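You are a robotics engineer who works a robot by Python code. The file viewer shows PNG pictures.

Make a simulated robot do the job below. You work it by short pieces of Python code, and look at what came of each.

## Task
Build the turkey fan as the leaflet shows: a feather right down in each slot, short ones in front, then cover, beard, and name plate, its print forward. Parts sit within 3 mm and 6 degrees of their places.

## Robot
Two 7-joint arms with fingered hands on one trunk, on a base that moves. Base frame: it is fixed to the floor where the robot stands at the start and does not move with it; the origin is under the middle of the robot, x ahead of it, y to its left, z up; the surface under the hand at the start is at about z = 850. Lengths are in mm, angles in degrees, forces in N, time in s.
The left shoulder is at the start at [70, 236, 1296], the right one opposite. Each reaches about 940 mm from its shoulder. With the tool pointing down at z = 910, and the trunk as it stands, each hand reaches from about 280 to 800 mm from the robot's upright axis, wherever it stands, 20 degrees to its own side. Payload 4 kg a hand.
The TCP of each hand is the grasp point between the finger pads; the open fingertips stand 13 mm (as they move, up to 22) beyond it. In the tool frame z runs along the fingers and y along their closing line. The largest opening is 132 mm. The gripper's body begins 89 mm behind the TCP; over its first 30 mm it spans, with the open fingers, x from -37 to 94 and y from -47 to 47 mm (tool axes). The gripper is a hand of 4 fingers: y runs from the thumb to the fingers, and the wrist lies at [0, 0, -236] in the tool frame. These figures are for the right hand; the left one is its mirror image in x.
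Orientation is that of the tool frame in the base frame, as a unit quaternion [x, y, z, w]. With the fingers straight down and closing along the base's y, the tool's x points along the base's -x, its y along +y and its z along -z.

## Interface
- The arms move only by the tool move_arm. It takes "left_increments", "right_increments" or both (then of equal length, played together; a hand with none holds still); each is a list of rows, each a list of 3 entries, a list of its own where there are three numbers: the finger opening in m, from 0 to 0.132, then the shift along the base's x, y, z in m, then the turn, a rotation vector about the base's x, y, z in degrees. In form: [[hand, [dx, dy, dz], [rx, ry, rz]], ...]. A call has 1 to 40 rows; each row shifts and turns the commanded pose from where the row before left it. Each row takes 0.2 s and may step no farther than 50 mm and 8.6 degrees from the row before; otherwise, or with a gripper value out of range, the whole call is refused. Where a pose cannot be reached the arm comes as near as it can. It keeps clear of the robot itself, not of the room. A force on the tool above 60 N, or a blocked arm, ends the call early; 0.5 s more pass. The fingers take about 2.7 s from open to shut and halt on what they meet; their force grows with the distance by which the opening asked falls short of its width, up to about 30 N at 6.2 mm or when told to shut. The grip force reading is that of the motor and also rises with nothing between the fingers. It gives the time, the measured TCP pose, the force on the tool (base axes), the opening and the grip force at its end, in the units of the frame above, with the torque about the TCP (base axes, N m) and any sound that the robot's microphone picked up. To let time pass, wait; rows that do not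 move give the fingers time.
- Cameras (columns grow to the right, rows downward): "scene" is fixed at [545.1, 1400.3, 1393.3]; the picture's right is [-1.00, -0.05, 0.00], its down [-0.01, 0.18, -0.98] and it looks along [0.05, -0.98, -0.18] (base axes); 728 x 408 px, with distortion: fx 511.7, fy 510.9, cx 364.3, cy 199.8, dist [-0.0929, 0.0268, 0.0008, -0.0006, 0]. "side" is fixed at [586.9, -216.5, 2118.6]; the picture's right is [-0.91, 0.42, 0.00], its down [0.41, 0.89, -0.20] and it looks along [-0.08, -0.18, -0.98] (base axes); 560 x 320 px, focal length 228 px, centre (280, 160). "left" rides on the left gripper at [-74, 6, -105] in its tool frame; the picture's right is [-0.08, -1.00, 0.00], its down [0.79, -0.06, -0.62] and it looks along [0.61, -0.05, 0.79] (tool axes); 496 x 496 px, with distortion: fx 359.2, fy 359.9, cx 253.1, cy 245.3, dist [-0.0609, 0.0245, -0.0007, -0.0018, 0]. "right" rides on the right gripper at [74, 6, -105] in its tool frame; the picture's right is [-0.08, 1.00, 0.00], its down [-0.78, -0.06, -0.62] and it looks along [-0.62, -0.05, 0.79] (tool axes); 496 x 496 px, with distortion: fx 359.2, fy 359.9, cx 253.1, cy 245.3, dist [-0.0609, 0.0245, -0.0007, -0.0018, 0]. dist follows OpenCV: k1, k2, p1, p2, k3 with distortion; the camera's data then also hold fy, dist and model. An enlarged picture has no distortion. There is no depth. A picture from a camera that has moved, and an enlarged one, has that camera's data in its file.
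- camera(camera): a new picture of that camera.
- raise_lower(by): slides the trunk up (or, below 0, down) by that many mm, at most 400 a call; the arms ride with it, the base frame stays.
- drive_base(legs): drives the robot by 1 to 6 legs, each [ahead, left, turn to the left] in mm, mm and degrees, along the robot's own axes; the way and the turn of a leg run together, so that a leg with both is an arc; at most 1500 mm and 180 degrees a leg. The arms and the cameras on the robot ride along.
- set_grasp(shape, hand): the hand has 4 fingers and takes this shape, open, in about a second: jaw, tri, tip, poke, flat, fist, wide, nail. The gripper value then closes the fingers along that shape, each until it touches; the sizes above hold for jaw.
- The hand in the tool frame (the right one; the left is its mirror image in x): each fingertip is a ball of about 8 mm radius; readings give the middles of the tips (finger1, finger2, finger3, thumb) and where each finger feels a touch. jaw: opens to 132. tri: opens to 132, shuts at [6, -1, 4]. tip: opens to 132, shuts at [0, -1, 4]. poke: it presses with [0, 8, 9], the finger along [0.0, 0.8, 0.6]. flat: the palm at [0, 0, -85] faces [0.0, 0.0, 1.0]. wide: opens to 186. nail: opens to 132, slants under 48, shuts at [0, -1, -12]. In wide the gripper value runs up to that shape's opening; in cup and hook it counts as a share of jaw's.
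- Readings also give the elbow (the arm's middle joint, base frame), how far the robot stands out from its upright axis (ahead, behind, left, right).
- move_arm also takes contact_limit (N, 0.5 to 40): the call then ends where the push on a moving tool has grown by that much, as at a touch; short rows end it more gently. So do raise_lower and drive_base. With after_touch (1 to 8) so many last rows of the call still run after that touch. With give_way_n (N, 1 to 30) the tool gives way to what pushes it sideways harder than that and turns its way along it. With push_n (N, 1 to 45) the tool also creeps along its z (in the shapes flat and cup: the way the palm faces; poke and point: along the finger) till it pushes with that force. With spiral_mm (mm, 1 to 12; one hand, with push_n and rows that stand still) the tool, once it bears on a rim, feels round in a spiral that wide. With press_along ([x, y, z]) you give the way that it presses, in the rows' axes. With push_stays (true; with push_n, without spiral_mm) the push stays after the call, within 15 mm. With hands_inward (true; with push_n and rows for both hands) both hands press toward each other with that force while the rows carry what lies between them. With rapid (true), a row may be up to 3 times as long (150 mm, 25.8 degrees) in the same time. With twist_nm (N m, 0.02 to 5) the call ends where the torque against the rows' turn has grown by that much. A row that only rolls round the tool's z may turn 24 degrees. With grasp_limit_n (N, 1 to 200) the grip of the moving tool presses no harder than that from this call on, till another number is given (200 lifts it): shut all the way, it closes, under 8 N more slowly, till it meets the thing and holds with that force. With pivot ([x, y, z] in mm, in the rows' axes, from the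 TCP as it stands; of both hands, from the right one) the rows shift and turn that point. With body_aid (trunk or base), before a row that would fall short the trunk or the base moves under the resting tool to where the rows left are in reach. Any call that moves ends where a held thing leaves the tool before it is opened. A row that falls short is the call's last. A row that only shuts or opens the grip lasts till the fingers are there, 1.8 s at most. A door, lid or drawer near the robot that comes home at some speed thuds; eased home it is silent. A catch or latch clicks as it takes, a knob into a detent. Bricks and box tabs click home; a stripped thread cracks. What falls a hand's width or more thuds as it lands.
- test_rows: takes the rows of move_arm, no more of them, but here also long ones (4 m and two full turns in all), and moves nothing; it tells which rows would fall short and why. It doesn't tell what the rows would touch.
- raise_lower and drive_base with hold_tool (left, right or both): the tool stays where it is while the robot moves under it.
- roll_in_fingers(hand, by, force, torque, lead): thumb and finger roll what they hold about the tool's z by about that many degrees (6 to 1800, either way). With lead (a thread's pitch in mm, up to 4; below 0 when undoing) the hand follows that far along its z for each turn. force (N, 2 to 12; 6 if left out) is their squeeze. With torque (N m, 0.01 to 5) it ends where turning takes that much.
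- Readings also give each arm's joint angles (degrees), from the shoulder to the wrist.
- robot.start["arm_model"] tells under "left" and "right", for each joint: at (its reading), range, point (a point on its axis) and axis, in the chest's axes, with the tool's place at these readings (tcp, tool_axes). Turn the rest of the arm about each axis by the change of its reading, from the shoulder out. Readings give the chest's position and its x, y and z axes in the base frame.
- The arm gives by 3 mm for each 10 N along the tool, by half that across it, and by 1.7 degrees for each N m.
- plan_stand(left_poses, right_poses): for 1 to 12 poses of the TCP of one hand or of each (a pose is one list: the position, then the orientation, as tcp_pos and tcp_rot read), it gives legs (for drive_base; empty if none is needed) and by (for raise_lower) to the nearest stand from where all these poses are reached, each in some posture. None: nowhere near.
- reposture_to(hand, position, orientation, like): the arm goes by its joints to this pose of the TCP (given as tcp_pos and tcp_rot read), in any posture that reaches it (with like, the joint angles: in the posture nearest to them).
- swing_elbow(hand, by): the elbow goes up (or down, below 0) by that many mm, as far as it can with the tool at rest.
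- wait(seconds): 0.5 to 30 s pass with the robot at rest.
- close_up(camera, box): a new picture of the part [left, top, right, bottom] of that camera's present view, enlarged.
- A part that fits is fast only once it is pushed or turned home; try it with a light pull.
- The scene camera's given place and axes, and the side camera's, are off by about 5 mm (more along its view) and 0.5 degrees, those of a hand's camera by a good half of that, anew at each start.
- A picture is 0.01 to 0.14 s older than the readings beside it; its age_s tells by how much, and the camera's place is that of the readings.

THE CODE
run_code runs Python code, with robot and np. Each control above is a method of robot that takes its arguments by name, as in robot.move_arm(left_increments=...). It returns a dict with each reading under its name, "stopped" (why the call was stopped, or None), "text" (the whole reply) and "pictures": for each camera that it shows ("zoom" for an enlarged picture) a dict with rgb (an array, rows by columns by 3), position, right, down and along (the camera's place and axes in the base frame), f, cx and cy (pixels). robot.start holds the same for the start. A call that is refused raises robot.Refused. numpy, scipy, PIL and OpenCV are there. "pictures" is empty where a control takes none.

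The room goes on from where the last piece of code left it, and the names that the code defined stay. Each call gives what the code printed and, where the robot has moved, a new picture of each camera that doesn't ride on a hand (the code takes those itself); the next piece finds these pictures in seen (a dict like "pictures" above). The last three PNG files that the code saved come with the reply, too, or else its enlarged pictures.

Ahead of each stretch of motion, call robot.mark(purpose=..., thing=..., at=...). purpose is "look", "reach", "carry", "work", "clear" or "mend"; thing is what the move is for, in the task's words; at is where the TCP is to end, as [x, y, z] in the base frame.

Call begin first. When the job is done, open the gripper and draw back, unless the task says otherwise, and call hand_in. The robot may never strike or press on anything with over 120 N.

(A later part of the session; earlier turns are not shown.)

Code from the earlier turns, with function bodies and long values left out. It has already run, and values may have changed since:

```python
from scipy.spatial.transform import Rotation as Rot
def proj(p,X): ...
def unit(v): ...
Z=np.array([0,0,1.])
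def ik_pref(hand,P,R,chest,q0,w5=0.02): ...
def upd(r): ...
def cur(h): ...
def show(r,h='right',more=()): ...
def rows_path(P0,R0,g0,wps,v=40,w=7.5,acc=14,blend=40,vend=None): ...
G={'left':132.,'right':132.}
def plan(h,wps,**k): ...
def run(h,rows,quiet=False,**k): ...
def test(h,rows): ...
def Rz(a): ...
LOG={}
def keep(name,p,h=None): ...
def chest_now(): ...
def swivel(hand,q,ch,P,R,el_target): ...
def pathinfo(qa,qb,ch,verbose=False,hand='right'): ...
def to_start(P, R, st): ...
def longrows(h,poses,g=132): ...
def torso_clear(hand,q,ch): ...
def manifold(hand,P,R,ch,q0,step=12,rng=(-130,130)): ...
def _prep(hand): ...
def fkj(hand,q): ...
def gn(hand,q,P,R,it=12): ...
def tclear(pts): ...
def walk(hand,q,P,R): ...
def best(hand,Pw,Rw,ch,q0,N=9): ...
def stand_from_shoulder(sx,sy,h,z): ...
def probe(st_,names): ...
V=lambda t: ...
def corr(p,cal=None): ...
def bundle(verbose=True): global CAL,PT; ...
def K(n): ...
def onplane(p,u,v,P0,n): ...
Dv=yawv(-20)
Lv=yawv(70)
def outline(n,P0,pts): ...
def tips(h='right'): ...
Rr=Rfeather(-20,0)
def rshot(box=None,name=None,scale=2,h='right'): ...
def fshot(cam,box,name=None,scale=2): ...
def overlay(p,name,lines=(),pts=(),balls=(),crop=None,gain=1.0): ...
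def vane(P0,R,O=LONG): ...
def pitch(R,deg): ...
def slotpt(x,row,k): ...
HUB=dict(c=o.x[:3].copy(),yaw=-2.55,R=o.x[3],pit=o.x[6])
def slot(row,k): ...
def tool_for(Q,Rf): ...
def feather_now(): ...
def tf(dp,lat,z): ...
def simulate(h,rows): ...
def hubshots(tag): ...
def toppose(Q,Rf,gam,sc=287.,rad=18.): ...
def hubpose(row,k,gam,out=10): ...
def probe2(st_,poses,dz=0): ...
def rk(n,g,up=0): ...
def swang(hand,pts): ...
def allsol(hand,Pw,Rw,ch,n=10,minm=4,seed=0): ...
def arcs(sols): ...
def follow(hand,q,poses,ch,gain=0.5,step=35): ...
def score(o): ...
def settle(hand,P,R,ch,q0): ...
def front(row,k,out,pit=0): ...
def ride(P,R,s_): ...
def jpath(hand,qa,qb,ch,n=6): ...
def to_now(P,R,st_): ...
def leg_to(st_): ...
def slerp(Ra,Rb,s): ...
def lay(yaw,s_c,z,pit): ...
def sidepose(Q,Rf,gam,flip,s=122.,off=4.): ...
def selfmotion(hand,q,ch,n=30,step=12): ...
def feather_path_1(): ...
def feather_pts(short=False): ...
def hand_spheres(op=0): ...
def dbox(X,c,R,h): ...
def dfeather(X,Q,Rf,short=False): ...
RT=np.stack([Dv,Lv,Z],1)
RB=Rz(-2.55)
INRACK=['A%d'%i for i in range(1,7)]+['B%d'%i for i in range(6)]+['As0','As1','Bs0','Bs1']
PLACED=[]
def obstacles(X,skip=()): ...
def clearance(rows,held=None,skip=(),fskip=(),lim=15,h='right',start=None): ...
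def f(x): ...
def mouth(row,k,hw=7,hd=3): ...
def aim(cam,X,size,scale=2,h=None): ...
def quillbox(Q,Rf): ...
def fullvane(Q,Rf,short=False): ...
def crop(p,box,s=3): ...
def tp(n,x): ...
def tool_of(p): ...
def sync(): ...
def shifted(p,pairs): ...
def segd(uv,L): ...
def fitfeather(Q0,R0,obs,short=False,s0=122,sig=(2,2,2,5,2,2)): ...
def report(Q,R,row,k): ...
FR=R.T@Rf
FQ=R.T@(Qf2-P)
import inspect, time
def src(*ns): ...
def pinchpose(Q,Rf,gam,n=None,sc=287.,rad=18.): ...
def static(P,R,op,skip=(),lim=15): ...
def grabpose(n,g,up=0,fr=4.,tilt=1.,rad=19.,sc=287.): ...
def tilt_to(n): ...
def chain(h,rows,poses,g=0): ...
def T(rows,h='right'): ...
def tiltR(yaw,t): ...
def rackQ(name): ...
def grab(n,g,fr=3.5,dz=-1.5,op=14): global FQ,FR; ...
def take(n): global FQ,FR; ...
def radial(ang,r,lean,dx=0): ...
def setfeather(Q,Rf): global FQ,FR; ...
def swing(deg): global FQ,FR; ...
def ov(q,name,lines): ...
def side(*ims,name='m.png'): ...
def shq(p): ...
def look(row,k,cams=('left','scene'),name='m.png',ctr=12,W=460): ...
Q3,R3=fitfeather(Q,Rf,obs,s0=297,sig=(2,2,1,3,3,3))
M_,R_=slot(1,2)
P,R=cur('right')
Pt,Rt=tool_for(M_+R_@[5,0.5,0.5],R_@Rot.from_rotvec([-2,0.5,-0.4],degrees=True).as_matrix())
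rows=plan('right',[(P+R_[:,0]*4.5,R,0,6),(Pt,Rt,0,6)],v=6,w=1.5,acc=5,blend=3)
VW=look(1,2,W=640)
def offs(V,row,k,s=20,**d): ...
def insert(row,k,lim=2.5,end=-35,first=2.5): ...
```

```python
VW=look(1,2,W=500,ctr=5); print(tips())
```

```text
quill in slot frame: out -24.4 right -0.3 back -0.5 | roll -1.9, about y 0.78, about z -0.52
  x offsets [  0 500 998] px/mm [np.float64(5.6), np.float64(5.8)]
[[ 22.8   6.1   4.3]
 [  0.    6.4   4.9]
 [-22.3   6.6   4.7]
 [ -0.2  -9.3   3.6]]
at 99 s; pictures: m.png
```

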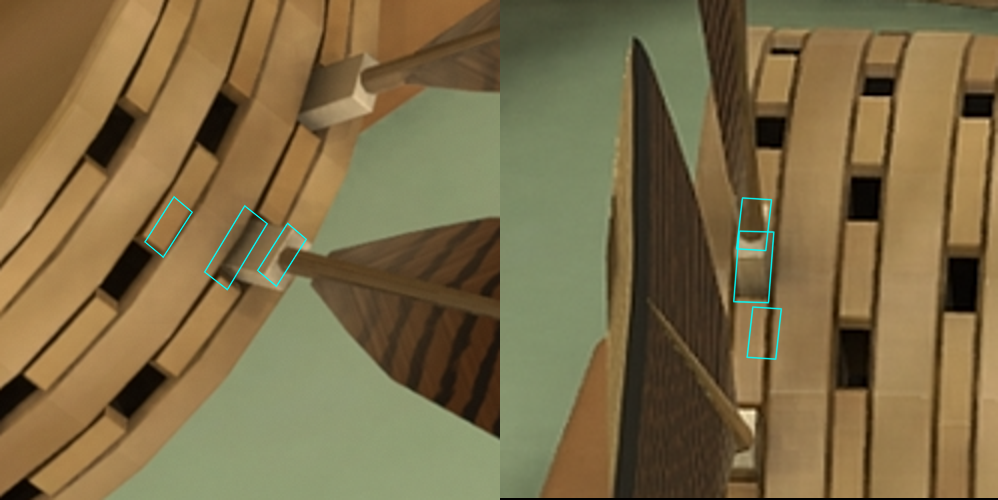

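```python
M_,R_=slot(1,2); P,R=cur('right')
robot.mark(purpose='work',thing='press the feather right down',at=[float(x) for x in P-R_[:,0]*3])
r=run('right',[[0,[float(x) for x in -R_[:,0]*0.0012],[0,0,0]]]*4,contact_limit=6)
print(r.get('right_mean force'))
```

```text
stop: stopped in row 4 (right hand): the force on the tool changed by as much as was asked; the commanded pose now lies on the row's line, as far along as the tool got | t 100.2 | P [ 616.8   49.8 1161.9] x [-0.089, -0.975, -0.206] z [-0.115, 0.215, -0.97] | F [-0.4, 1.0, 1.5] T [-0.01, 0.0, 0.02] | w 0.3 g 8.7 | q [98.8, 2.2, -122.1, 35.3, -67.1, 41.7, -15.3]
   > right_touch: [[23.1, -0.7, 3.8], [0.2, -0.2, 3.8], [-23.8, 0.6, 4.0], [-0.1, -2.3, 4.0]]
   > right joints allow a turn about the tool's z of: [200.0, -180.0]
   > stopped in row 4 (right hand): the force on the tool changed by as much as was asked; the commanded pose now lies on the row's line, as far along as the tool got
None
at 100 s; pictures: scene, side
```

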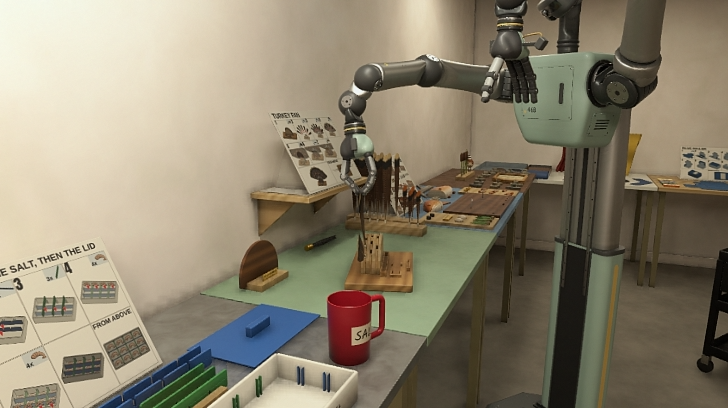

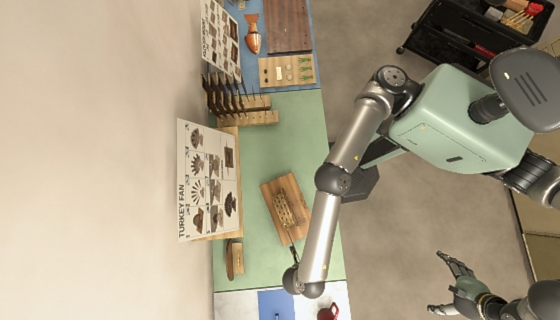

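```python
VW2=look(1,2,W=500,ctr=5); print(tips())
side(VW['left']['rgb'],VW2['left']['rgb'],name='m2.png')
```

```text
quill in slot frame: out -24.5 right -0.2 back -0.1 | roll -1.9, about y 0.77, about z -0.51
  x offsets [  0 500 998] px/mm [np.float64(5.6), np.float64(5.8)]
[[ 22.8   6.1   4.3]
 [  0.    6.4   4.9]
 [-22.3   6.6   4.7]
 [ -0.2  -9.3   3.6]]
at 100 s; pictures: m.png, m2.png
```

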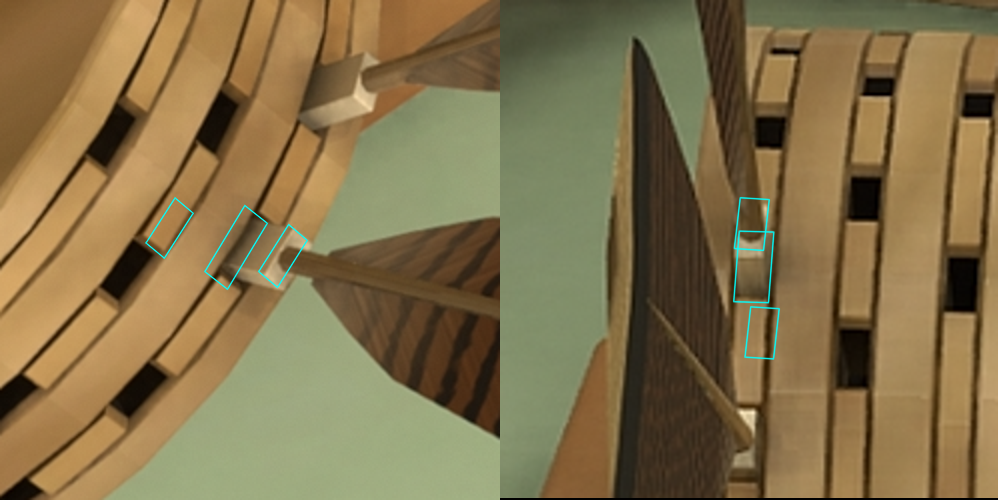

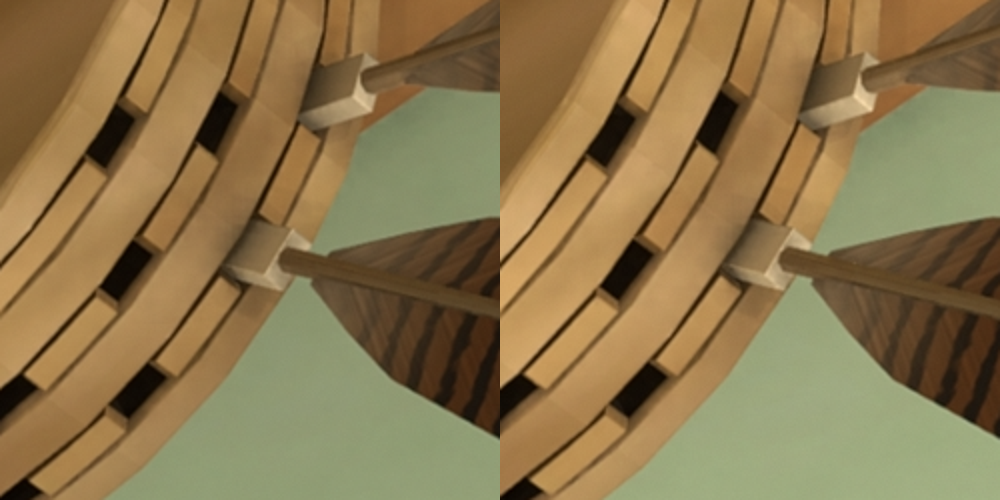

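```python
print('normal in tool',FR[:,2].round(3),'FQ',FQ)
exec(inspect.getsource(obstacles).replace('R_[:,0]*30','R_[:,0]*25')) if False else None
def obstacles(X,skip=()):
    D={'table':X[:,2]-850.5,'plate':dbox(X,np.array([560,-182,861.5]),RB,np.array([99,168,11])),'cradles':dbox(X,np.array([514,-181,881]),RB,np.array([47,105,9.5])),
       'shelf':dbox(X,tf(905,-132,1088),RT,np.array([111,248,10])),'rackA':dbox(X,tf(771,-502.5,867),RT,np.array([176,35,17])),'rackB':dbox(X,tf(800,-600.4,867),RT,np.array([167,35,17])),'wall':1015-X@Dv}
    a=np.radians(29.5); RLf=np.stack([Dv*np.cos(a)-Z*np.sin(a),Lv,Dv*np.sin(a)+Z*np.cos(a)],1); D['leaflet']=dbox(X,tf(884,-118,1235),RLf,np.array([4,212,155]))
    q=(X-HUB['c'])@RB; rr=np.where(q[:,2]>0,np.hypot(q[:,1],q[:,2]),np.abs(q[:,1]))-HUB['Ro']-1; ax_=np.abs(q[:,0]+18)-28.5; D['hub']=np.hypot(np.maximum(rr,0),np.maximum(ax_,0))+np.minimum(np.maximum(rr,ax_),0)
    for n in INRACK:
        if n not in skip: D[n]=dfeather(X,rackQ(n),Rr,n[1]=='s')
    for row,k in PLACED:
        if (row,k) not in skip: M_,R_=slot(row,k); D[(row,k)]=dfeather(X,M_-R_[:,0]*25,R_,row==3)
    return D
NEQ=FR[:,2].copy()
def held_pose(Q,Rf,g): return pinchpose(Q,Rf,g,n=NEQ,rad=19,sc=287)
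def tail_for(n,g,row,k):
    Pg,Rg=grabpose(n,g,up=-1.5,fr=3); a=k*22; out=[(Pg,Rg),(Pg+Z*42,Rg)]
    d=Pg@Dv; lat=Pg@Lv
    if d>770: out.append((Pg+Z*46-Dv*(d-765),Rg))
    out.append(held_pose(*radial(a-35,125,a*.7,-18*(row-1)),g)) if a>-15 else None
    return out+[held_pose(*front(row,k,14),g),held_pose(*front(row,k,-27),g)]
def to_rack(n,g,row,k,mids,back=34,up=0):
    P0,R0=sync(); Pg,Rg=grabpose(n,g,fr=3.5); G['right']=20; best=None
    for mid in mids:
        wps=[(P0-R0[:,2]*back,R0,20,22)]+[(np.array(m[0],float),m[1],18) for m in mid]+[(Pg+Z*70+Lv*35-Dv*10,Rg,14),(Pg+Z*34,Rg,14)]
        rows=plan('right',wps,v=45,w=8,blend=[17]+[120]*len(mid)+[50]); t=T(chain('right',rows,tail_for(n,g,row,k))) if len(rows)<34 else 'long'
        c=clearance(rows,lim=12); print([m[0] for m in mid],t,c)
        if 'every' in t: return rows
    G['right']=0
PLACED.append((1,2))
for g in (40,45): print(g,static(*grabpose('A2',g,up=-1.5),14))
rows=to_rack('A2',42,1,1,[[((600,-300,1250),tiltR(-8,25))],[((600,-250,1250),tiltR(-4,20))]])
```

```text
normal in tool [-0.04 -0.99 -0.16] FQ [234.79 -34.49 179.29]
40 {'A2': 1.2, 'A3': 2.3}
45 {'A2': 1.2, 'A3': 2.4, 'B0': 14.1}
[(600, -300, 1250)] 28 rows: every row is in reach {('hand', (1, 2)): (7.5, 1), ('hand', 'A2'): (8.9, 22)}
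at 100 s; pictures: scene, side
```

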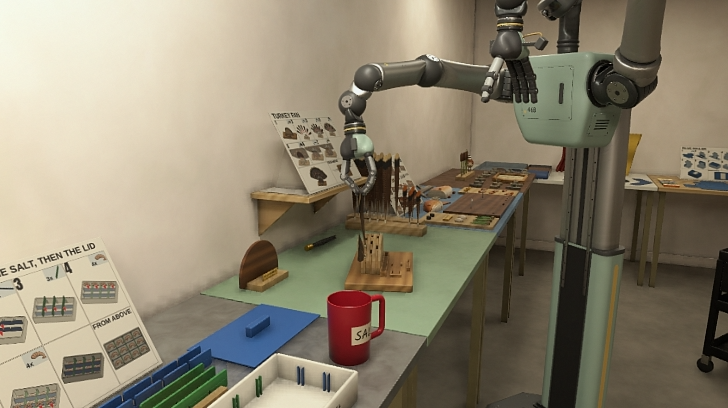

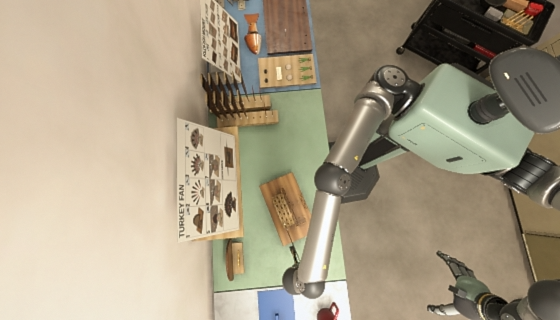

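```python
def release_go(rows,what,nxt,at,op=20):
    P0,R0=cur('right'); robot.mark(purpose='clear',thing=what,at=[float(x) for x in P0-R0[:,2]*34])
    run('right',[[op/1000,[0,0,0],[0,0,0]]],quiet=True)
    robot.mark(purpose='reach',thing=nxt,at=[float(x) for x in at]); return run('right',rows)
def rackview(n,name='r.png'):
    p=rshot(); P,R=sync(); i=int(n[1]); ns=[m for m in (n,n[0]+str(i+1)) if m in INRACK]
    u,v=proj(corr(p),rackQ(n)+Z*315)[0]; u=int(u); v=int(np.clip(v,110,380))
    q=crop(p,(u-110,v-110,u+90,v+90),3); overlay(q,name,lines=[fullvane(rackQ(m)-Z*1.5,Rr) for m in ns],balls=[(P+R@t,8) for t in tips()],gain=1.2); LOG['rv']=corr(q)
release_go(rows,'long feather 2','long feather 3',grabpose('A2',42)[0]); time.sleep(1.5); rackview('A2'); print(cur('right')[0]-grabpose('A2',42,up=34)[0])
```

```text
stop: None | t 107.3 | P [ 547.6 -751.6 1196.5] x [-0.255, -0.697, -0.671] z [0.208, 0.638, -0.741] | F [0.6, -0.6, 0.0] T [0.0, -0.02, -0.03] | w 15.7 g 0.0 | q [43.4, 107.4, -77.1, 55.6, -63.1, 70.3, -80.3]
   > right joints allow a turn about the tool's z of: [270.0, -210.0]
[ 0.96 -0.39 -0.6 ]
at 107 s; pictures: scene, side, r.png
```

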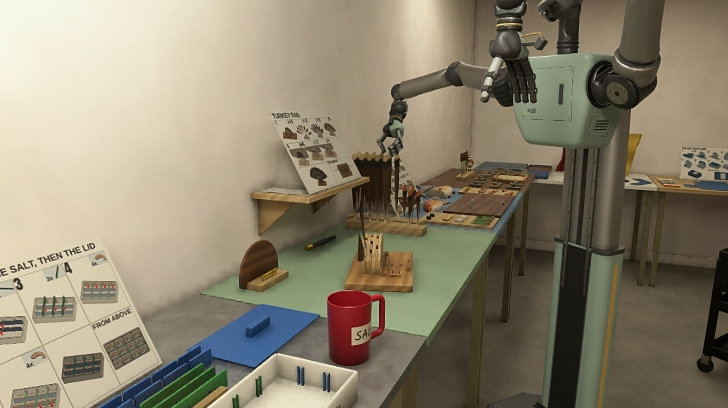

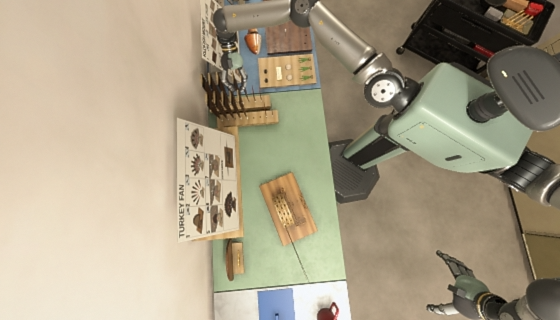

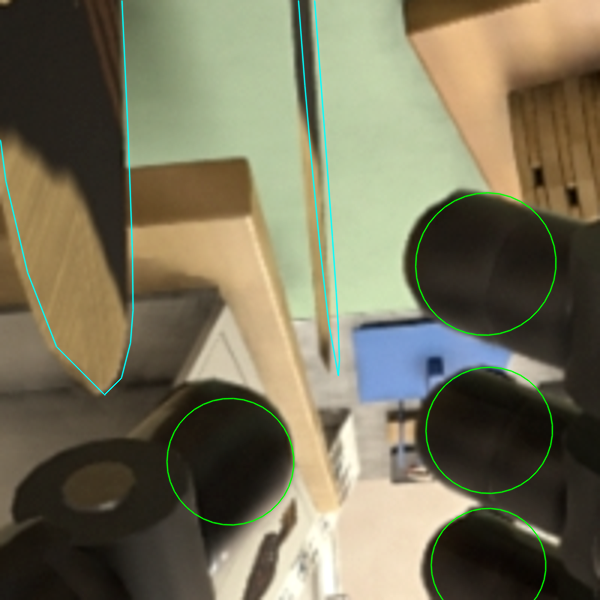

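```python
CP=np.array([0,-0.8,4.5])
def take(n,dz=1.5):
    global FQ,FR
    P,R=sync(); Q=rackQ(n)+Z*dz; C=P+R@CP; Q=Q+Dv*((C-Q)@Dv)
    FQ=R.T@(Q-P); FR=R.T@Rr; ax=np.cross(FR[:,2],NEQ); Rw=Rot.from_rotvec(ax/np.linalg.norm(ax)*np.arcsin(np.linalg.norm(ax))).as_matrix()
    FQ=CP+Rw@(FQ-CP); FR=Rw@FR
    if n in INRACK: INRACK.remove(n)
    return Q
def carry_rows(Q,row,k,via,out=11,v=42,bl=None):
    wps=[(*tool_for(Q+Z*20,Rr),0,14),(*tool_for(Q+Z*44,Rr),0,20)]+[(*tool_for(*x),0) for x in via]+[(*tool_for(*front(row,k,out)),0,20)]
    rows=plan('right',wps,v=v,w=7,acc=9,blend=bl or [8,10]+[70]*(len(via)-1)+[30])
    c=clearance(rows[2:],held=(FQ,FR,False),lim=16,start=(*simulate('right',rows)[1],0)); t=T(chain('right',rows,[tool_for(*front(row,k,-28))])); print(c,t)
    return rows,('every' in t)
def touching(r): return len(r.get('right_touch') or [])
r=grab('A2',42,fr=3); Q=take('A2')
via=[(Q+Z*66+Lv*105-Dv*45,Rr),radial(-40,135,12),radial(2,108,21)]
rows,ok=carry_rows(Q,1,1,via)
if ok and touching(r)==4:
    robot.mark(purpose='carry',thing='long feather 3',at=[float(x) for x in tool_for(*front(1,1,-25))[0]])
    run('right',rows); time.sleep(2); VW=look(1,1,W=600,ctr=18)
```

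```text
{('hand', 'A2'): (2.2, 2), ('hand', 'A3'): (1.6, 4)}
stop: None | t 110.0 | P [ 546.5 -750.7 1161.1] x [-0.252, -0.697, -0.671] z [0.202, 0.64, -0.741] | F [-0.1, 0.7, 0.5] T [0.02, 0.06, 0.01] | w 0.8 g 8.2 | q [49.8, 104.4, -84.9, 53.8, -60.7, 69.2, -80.7]
   > right_touch: [[22.9, -0.7, 5.1], [0.5, -0.4, 4.8], [-23.3, 0.5, 4.9], [-0.3, -1.9, 3.3]]
   > right joints allow a turn about the tool's z of: [270.0, -200.0]
{('hand', 'A3'): (9.2, 1), ('feather', 'rackA'): (-12.5, 1), ('feather', 'hub'): (10.0, 23)} 26 rows: every row is in reach
stop: None | t 116.2 | P [ 614.2  -48.4 1267.2] x [-0.081, -0.937, -0.339] z [-0.142, 0.347, -0.927] | F [-0.2, -0.2, -0.4] T [-0.05, -0.03, 0.01] | w 0.0 g 7.5 | q [110.3, 30.7, -109.2, 69.2, -70.1, 34.0, -12.8]
   > right_touch: [[22.3, -1.3, 4.1], [0.1, -1.0, 4.0], [-23.7, 0.5, 3.8], [0.0, -2.8, 4.4]]
   > right joints allow a turn about the tool's z of: [190.0, -180.0]
  quill in slot frame: out 12.3 right 0.7 back 0.6 | roll -0.2, about y 0.10, about z -0.24
  x offsets [   0  600 1200] px/mm [np.float64(8.4), np.float64(7.6)]
at 116 s; pictures: scene, side, m.png
```

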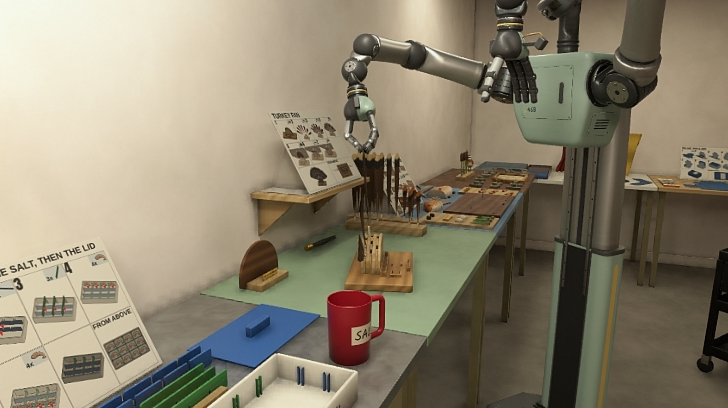

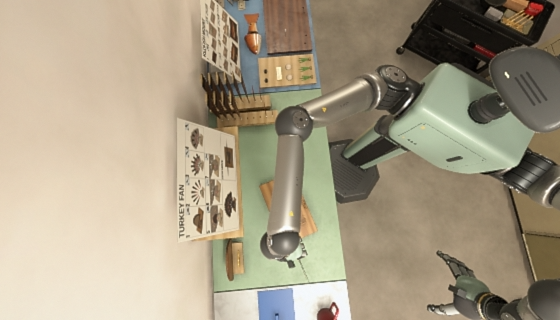

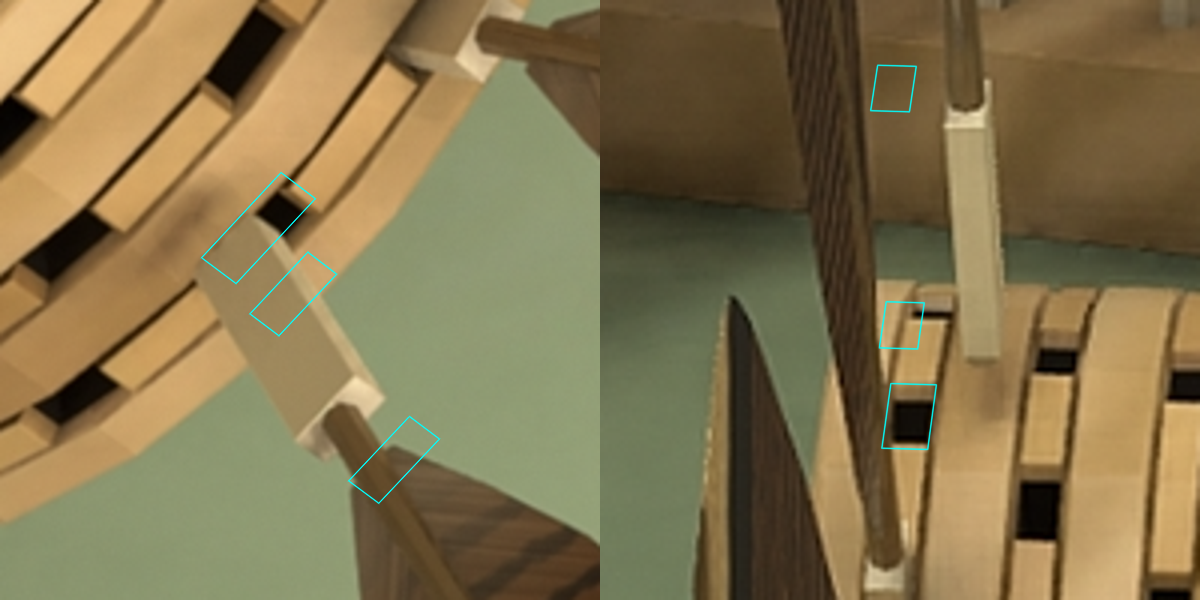

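```python
def over(row,k,out=4.5,rot=1.0):
    Q,Rf=feather_now(); M_,R_=slot(row,k)
    rows=plan('right',[(*tool_for(M_+R_[:,0]*out,slerp(Rf,R_,rot)),0,7)],v=7,w=1.5,acc=5)
    return run('right',rows,quiet=True)
offs(VW,1,1,s=40,left=(-54,-44),scene=(76,15)); print(FR[:,2].round(3))
over(1,1,5); time.sleep(2); VW=look(1,1,W=500,ctr=16)
```

```text
offset [-1.1 -0.4 -9.3] res [-0.3 -0.6 -0.5 -0.5]
  quill in slot frame: out 11.1 right 0.3 back -8.7 | roll -0.2, about y -1.69, about z -0.16
[-0.01 -0.99 -0.14]
  quill in slot frame: out 3.3 right 1.5 back -0.2 | roll 0.3, about y -0.11, about z -0.02
  x offsets [  0 500 998] px/mm [np.float64(5.6), np.float64(5.7)]
at 118 s; pictures: scene, side, m.png
```

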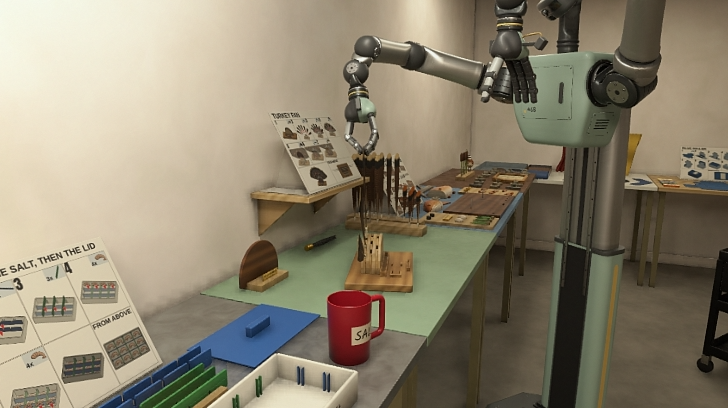

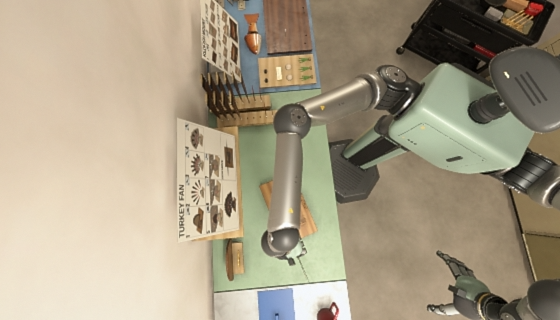

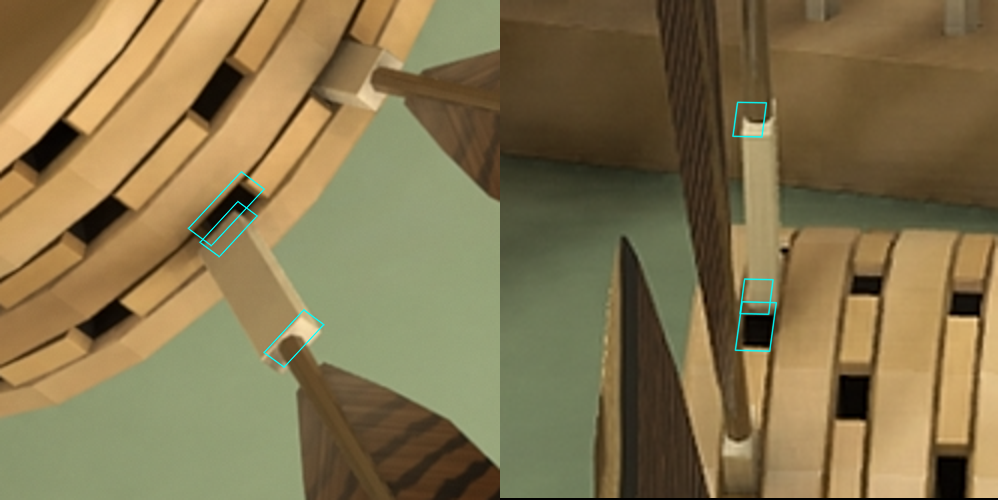

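```python
offs(VW,1,1,s=30,left=(-1,4),scene=(8,-1)); print(FR[:,2].round(3))
r=insert(1,1,lim=5,end=-32); time.sleep(1.5); VW=look(1,1,W=400,ctr=8)
PLACED.append((1,1)); NEQ=unit(np.array([-0.02,-0.99,-0.14]))
rows=to_rack('A3',25,1,0,[[],[((600,-350,1270),tiltR(-10,20))]])
```

```text
offset [ 0.7  0.2 -0.9] res [-0.3 -0.6 -0.5 -0.5]
  quill in slot frame: out 4.0 right 1.7 back -1.0 | roll 0.3, about y -0.27, about z -0.05
[-0.01 -0.99 -0.13]
stop: stopped in row 10 (right hand): the force on the tool changed by as much as was asked; the commanded pose now lies on the row's line, as far along as the tool got | t 120.4 | P [ 614.3  -62.4 1232.3] x [-0.055, -0.938, -0.341] z [-0.124, 0.345, -0.93] | F [-0.6, 0.7, 2.4] T [0.0, -0.02, -0.03] | w 0.0 g 7.8 | q [107.3, 34.1, -108.8, 73.7, -67.1, 29.6, -13.2]
   > right_touch: [[22.6, -0.8, 3.6], [0.0, -1.0, 3.8], [-23.2, 0.2, 4.7], [-0.3, -2.7, 3.3]]
   > right joints allow a turn about the tool's z of: [190.0, -180.0]
   > stopped in row 10 (right hand): the force on the tool changed by as much as was asked; the commanded pose now lies on the row's line, as far along as the tool got
  quill in slot frame: out -27.1 right 0.0 back -1.1 | roll 0.3, about y -0.25, about z -0.10
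  quill in slot frame: out -27.1 right 0.0 back -1.1 | roll 0.3, about y -0.25, about z -0.10
  x offsets [  0 400 796] px/mm [np.float64(5.6), np.float64(5.7)]
[] 25 rows: right SHORT: row 11, 12, 13, 14, 15, 16, 17, 18, 19, 20, 21, 22, 23 (row 11: joint 3, 5 at its end ; short by 42.0 mm and 1.0 degrees; alt posture; ) {('hand', (1, 1)): (6.6, 2), ('hand', 'A3'): (11.4, 19)}
[(600, -350, 1270)] 25 rows: right SHORT: row 10, 11, 12, 13, 14, 15, 16, 17, 18, 19, 20, 21, 22, 23 (row 10: joint 3, 5 at its end ; short by 11.0 mm and 0.0 degrees; alt posture; ) {('hand', (1, 1)): (6.7, 2), ('hand', 'A3'): (11.4, 19)}
at 120 s; pictures: scene, side, m.png
```

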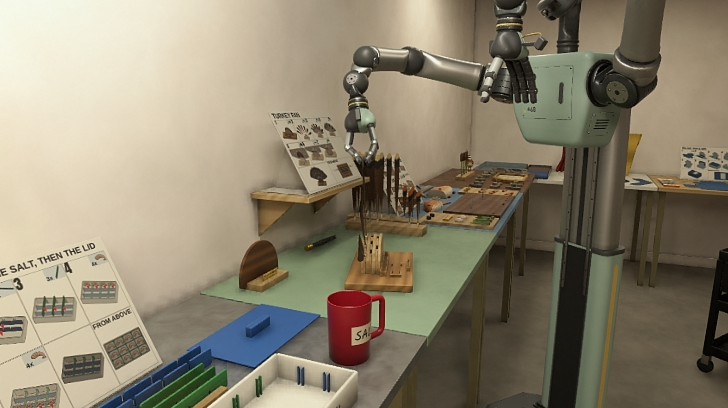

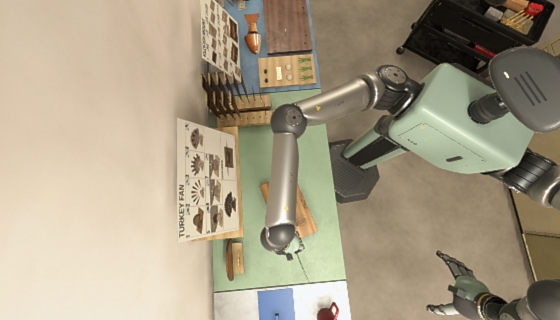

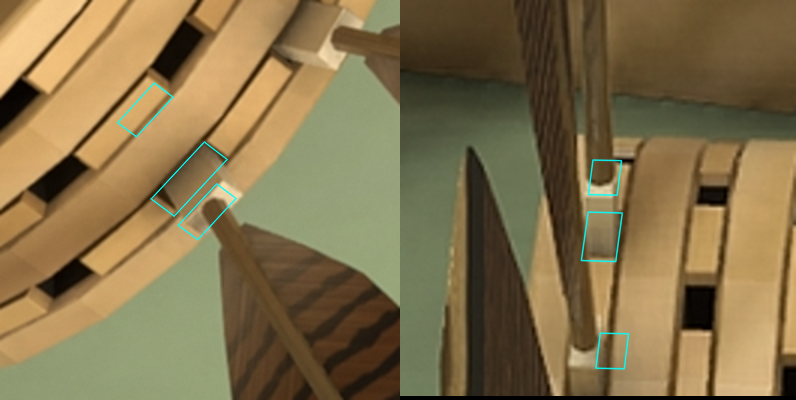

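```python
def rv(v): return Rot.from_rotvec(v,degrees=True).as_matrix()
def search_rack(n,gs,row,k,back=34,N=80,seed=0,tailf=None,maxdev=1.0,verbose=False):
    P0,R0=sync(); rng=np.random.default_rng(seed); G['right']=20; C=[]
    for i in range(N):
        g=gs[i%len(gs)]; sc=maxdev*(i//len(gs))/(N//len(gs)); C.append((g,rng.uniform(-1,1,3)*[90,0,50]*sc*1.5,rng.uniform(-1,1,3)*[22,8,15]*sc*1.5,rng.uniform(.35,.65)))
    def mk(g,dp,dr,f):
        Pg,Rg=grabpose(n,g,fr=3.2); A=P0-R0[:,2]*back; B=Pg+Z*70+Lv*35*np.sign((P0-Pg)@Lv)-Dv*10
        wps=[(A,R0,20,22),(A+(B-A)*f+dp+Z*12,rv(dr)@slerp(R0,Rg,f),18),(B,Rg,14),(Pg+Z*34,Rg,14)]
        return plan('right',wps,v=45,w=8,blend=[17,150,50])
    for g,dp,dr,f in C:
        rows=mk(g,dp,dr,f); tl=(tailf or tail_for)(n,g,row,k); t=T(chain('right',rows,tl))
        if verbose: print(g,dp.round(0),dr.round(0),t[:110])
        if 'every' not in t: continue
        c=clearance(rows,lim=12)
        if any(v[0]<(4 if key[1] in(n,PLACED[-1]) else 8) for key,v in c.items()): print('  clash',c); continue
        if all('every' in T(chain('right',mk(g,dp+s*np.array([8,0,5]),dr+s*np.array([2,-1,1]),f),tl)) for s in(1,-1)):
            print('found',g,dp.round(0),dr.round(0),round(f,2),t,c,static(*grabpose(n,g,up=-1.5,fr=3),14)); return g,rows
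    G['right']=0; print('none'); return None,None
g,rows=search_rack('A3',[35,25,42],1,0,N=60,verbose=True)
```

```text
35 [ 0. -0. -0.] [-0.  0.  0.] 25 rows: right SHORT: row 10, 11, 12, 13, 14, 15, 16, 17, 18, 19, 20, 21, 22, 23 (row 10: joint 3, 5 at its en
25 [0. 0. 0.] [ 0. -0.  0.] 25 rows: right SHORT: row 11, 12, 13, 14, 15, 16, 17, 18, 19, 20, 21, 22, 23 (row 11: joint 3, 5 at its end ; 
42 [ 0. -0.  0.] [ 0. -0. -0.] 25 rows: every row is in reach
found 42 [ 0. -0.  0.] [ 0. -0. -0.] 0.36 25 rows: every row is in reach {('hand', (1, 1)): (6.7, 2), ('hand', 'A3'): (9.1, 19)} {'A3': 2.2, 'A4': 1.6, 'B0': 4.7}
at 120 s; pictures: scene, side
```

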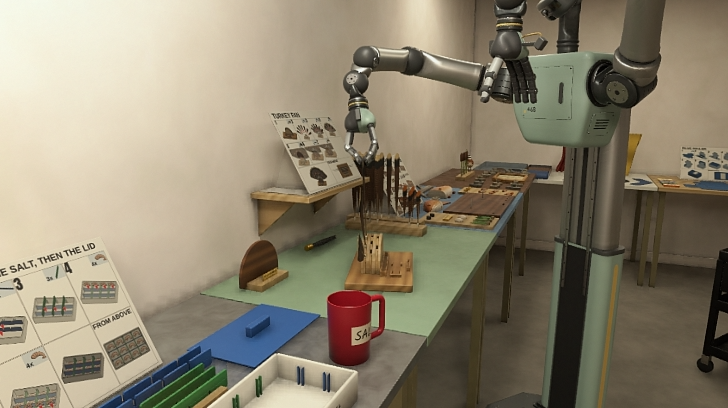

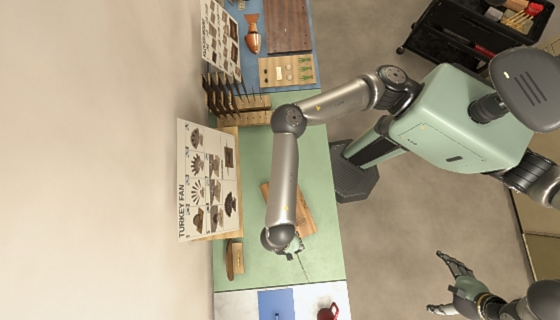

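```python
g,rows=search_rack('A3',[38,40,42],1,0,N=12)
release_go(rows,'long feather 3','long feather 4',grabpose('A3',g)[0]); time.sleep(1.5); rackview('A3'); print(cur('right')[0]-grabpose('A3',g,up=34)[0])
```

```text
found 40 [0. 0. 0.] [ 0. -0.  0.] 0.36 25 rows: every row is in reach {('hand', (1, 1)): (6.7, 2), ('hand', 'A3'): (9.4, 19)} {'A3': 2.2, 'A4': 1.6, 'B0': 6.7}
stop: None | t 126.9 | P [ 582.2 -764.4 1196.2] x [-0.263, -0.719, -0.643] z [0.197, 0.613, -0.765] | F [0.0, 0.7, -0.6] T [0.03, 0.02, 0.01] | w 14.0 g 0.1 | q [12.1, 102.0, -54.4, 43.4, -60.2, 78.0, -79.8]
   > right joints allow a turn about the tool's z of: [270.0, -200.0]
[ 1.09  0.28 -0.65]
at 127 s; pictures: scene, side, r.png
```

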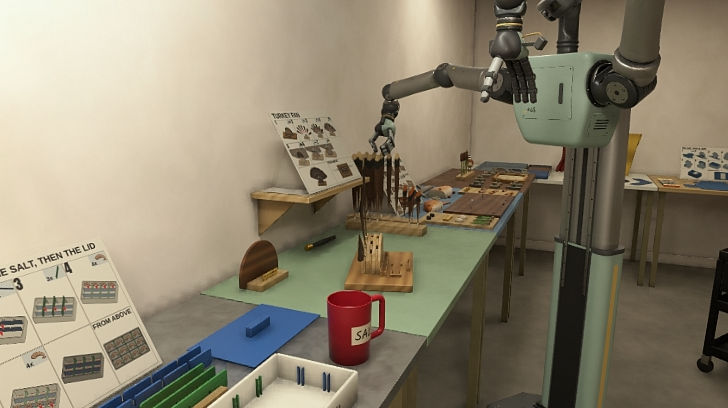

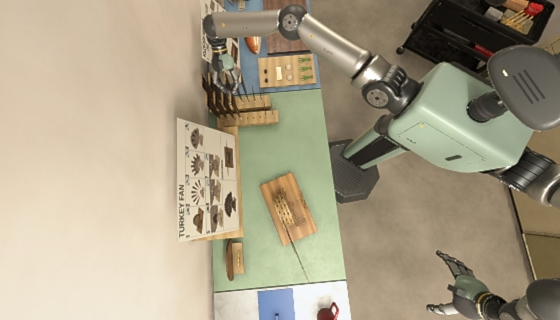

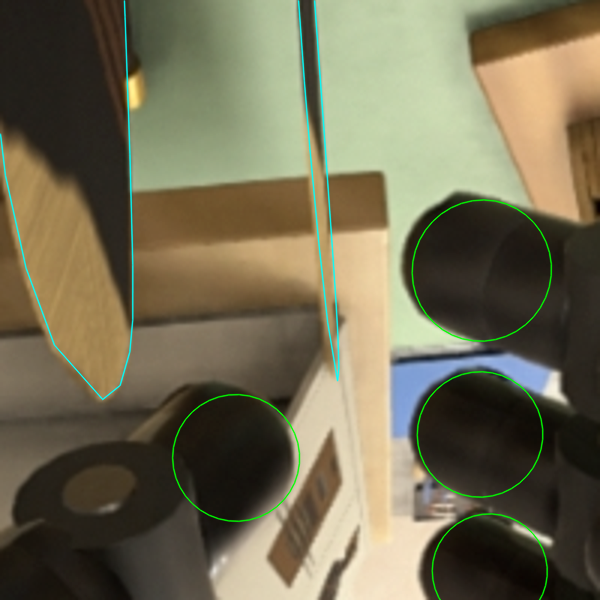

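```python
r=grab('A3',g,fr=3); Q=take('A3')
via=[(Q+Z*60+Lv*45-Dv*62,Rr),(Q+Z*85+Lv*190-Dv*95,Rr),radial(-35,128,0)]
rows,ok=carry_rows(Q,1,0,via)
if ok and touching(r)==4:
    robot.mark(purpose='carry',thing='long feather 4',at=[float(x) for x in tool_for(*front(1,0,-25))[0]])
    run('right',rows); time.sleep(2); VW=look(1,0,W=540,ctr=22)
```

```text
{('hand', 'A3'): (2.2, 2), ('hand', 'A4'): (1.6, 4)}
stop: None | t 130.2 | P [ 580.  -764.2 1161.4] x [-0.266, -0.717, -0.644] z [0.199, 0.613, -0.765] | F [-0.8, -0.5, 0.3] T [0.0, 0.0, 0.01] | w 0.0 g 7.7 | q [13.2, 98.1, -55.5, 40.9, -59.6, 76.3, -81.0]
   > right_touch: [[22.8, 0.1, 4.7], [-0.5, -1.4, 5.1], [-23.6, -1.2, 5.0], [0.0, -2.8, 3.4]]
   > right joints allow a turn about the tool's z of: [260.0, -190.0]
{('hand', 'A4'): (12.0, 1), ('feather', 'rackA'): (-11.0, 1), ('feather', 'hub'): (10.0, 20)} 23 rows: every row is in reach
stop: None | t 135.7 | P [ 607.2 -199.  1289.8] x [-0.05, -0.764, -0.644] z [-0.108, 0.645, -0.757] | F [1.1, 0.3, -1.4] T [-0.06, 0.0, -0.02] | w 0.0 g 7.9 | q [89.3, 67.6, -74.6, 93.3, -72.6, 27.4, -25.8]
   > right_touch: [[22.5, -0.7, 4.3], [-0.2, -1.4, 3.4], [-22.6, -0.6, 4.1], [0.4, -3.8, 4.2]]
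   > right joints allow a turn about the tool's z of: [200.0, -150.0]
  quill in slot frame: out 11.2 right -2.1 back 0.5 | roll 0.2, about y 0.25, about z 0.22
  x offsets [   0  540 1076] px/mm [np.float64(8.2), np.float64(7.5)]
at 136 s; pictures: scene, side, m.png
```

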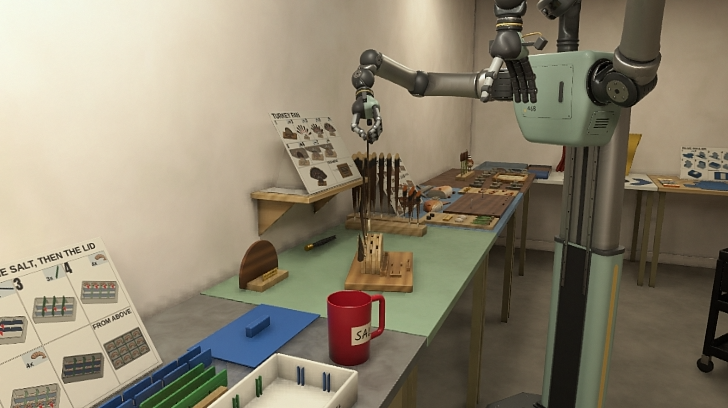

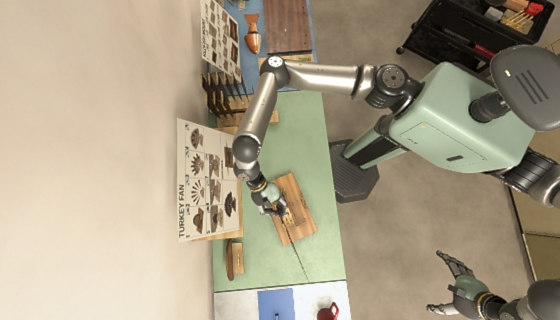

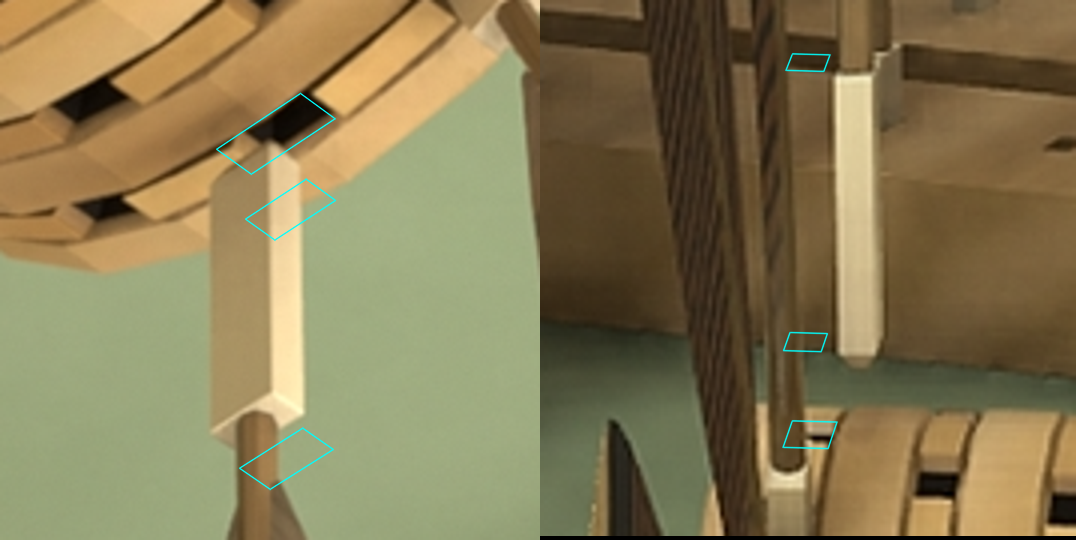

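```python
offs(VW,1,0,s=40,left=(-29,-37),scene=(48,5)); print(FR[:,2].round(3))
over(1,0,5); time.sleep(2); VW=look(1,0,W=500,ctr=16)
```

```text
offset [-0.2 -1.8 -6.6] res [0.  0.1 0.1 0.1]
  quill in slot frame: out 11.0 right -3.9 back -6.1 | roll 0.2, about y -1.02, about z 0.57
[-0.01 -0.99 -0.12]
  quill in slot frame: out 3.8 right 0.5 back -0.1 | roll 0.1, about y -0.17, about z -0.19
  x offsets [  0 500 996] px/mm [np.float64(5.5), np.float64(7.5)]
at 136 s; pictures: scene, side, m.png
```

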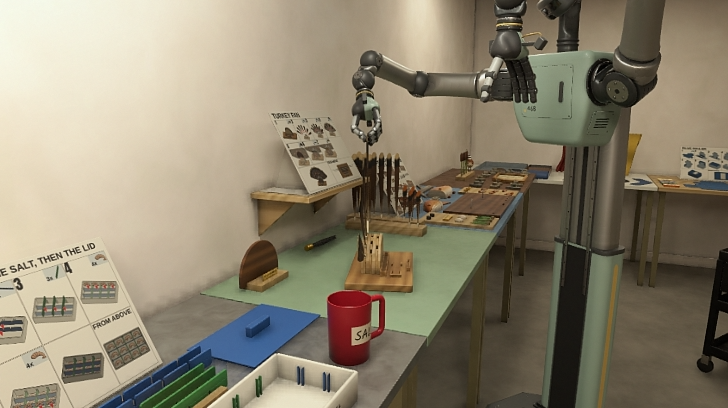

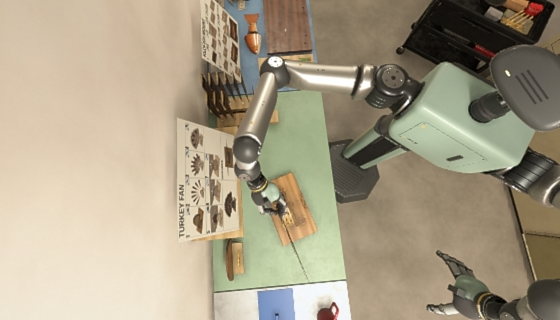

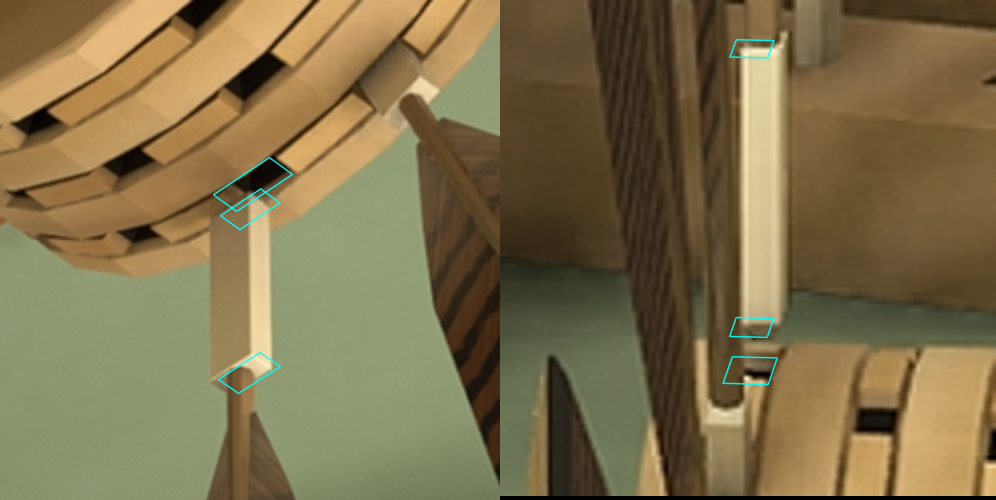

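```python
offs(VW,1,0,s=30,left=(-9,1),scene=(12,-6)); print(FR[:,2].round(3))
r=insert(1,0,lim=5,end=-32); time.sleep(1.5); VW=look(1,0,W=400,ctr=8)
PLACED.append((1,0)); NEQ=unit(np.array([-0.01,-0.99,-0.118]))
g,rows=search_rack('B0',[0,8,-8],1,-1,N=45)
```

```text
offset [ 0.7  0.8 -1.5] res [-0. -0. -0. -0.]
  quill in slot frame: out 4.5 right 1.2 back -1.6 | roll 0.1, about y -0.46, about z -0.33
[-0.   -0.99 -0.12]
stop: stopped in row 10 (right hand): the force on the tool changed by as much as was asked; the commanded pose now lies on the row's line, as far along as the tool got | t 139.2 | P [ 611.1 -200.1 1254.1] x [-0.042, -0.772, -0.635] z [-0.096, 0.636, -0.766] | F [-0.2, -0.8, 2.5] T [0.03, -0.02, 0.03] | w 0.0 g 8.0 | q [85.3, 67.9, -75.5, 93.8, -68.9, 25.0, -27.2]
   > right_touch: [[22.7, -0.2, 3.3], [-0.1, -0.3, 3.5], [-22.5, -1.2, 4.0], [0.9, -2.6, 3.2]]
   > right joints allow a turn about the tool's z of: [200.0, -150.0]
   > stopped in row 10 (right hand): the force on the tool changed by as much as was asked; the commanded pose now lies on the row's line, as far along as the tool got
  quill in slot frame: out -26.2 right -1.0 back 1.7 | roll 0.1, about y -0.43, about z -0.37
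  quill in slot frame: out -26.2 right -1.0 back 1.7 | roll 0.1, about y -0.43, about z -0.37
  x offsets [  0 400 796] px/mm [np.float64(5.5), np.float64(5.6)]
found -8 [-39.  -0.  -3.] [10.  0. -4.] 0.42 22 rows: every row is in reach {('hand', (1, 0)): (4.0, 1)} {'B0': 2.2, 'B1': 2.4}
at 139 s; pictures: scene, side, m.png
```

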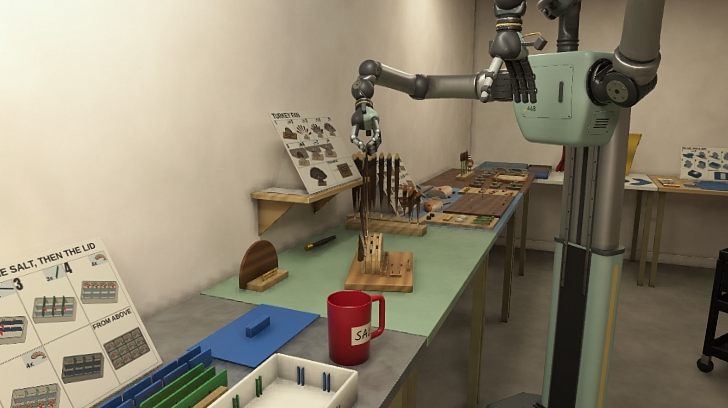

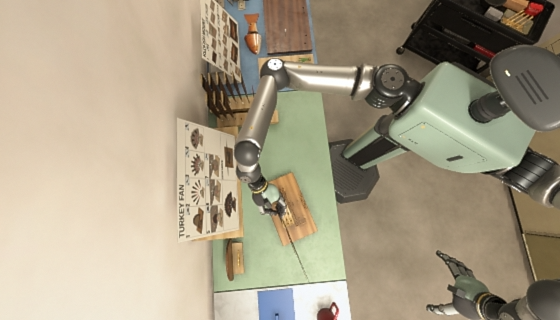

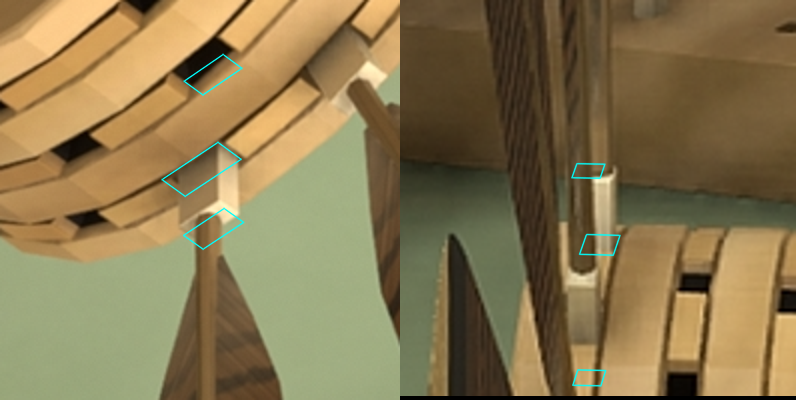

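```python
release_go(rows,'long feather 4','long feather 5',grabpose('B0',g)[0]); time.sleep(1.5); rackview('B0'); print(cur('right')[0]-grabpose('B0',g,up=34)[0])
```

```text
stop: None | t 144.8 | P [ 503.6 -820.3 1200. ] x [-0.343, -0.93, 0.135] z [-0.065, -0.12, -0.991] | F [0.6, 0.0, -0.3] T [0.01, 0.01, 0.02] | w 15.3 g 0.0 | q [17.2, 120.9, -57.2, 82.5, -62.1, 27.7, -59.9]
   > right joints allow a turn about the tool's z of: [240.0, -180.0]
[ 0.51 -0.8  -1.36]
at 145 s; pictures: scene, side, r.png
```

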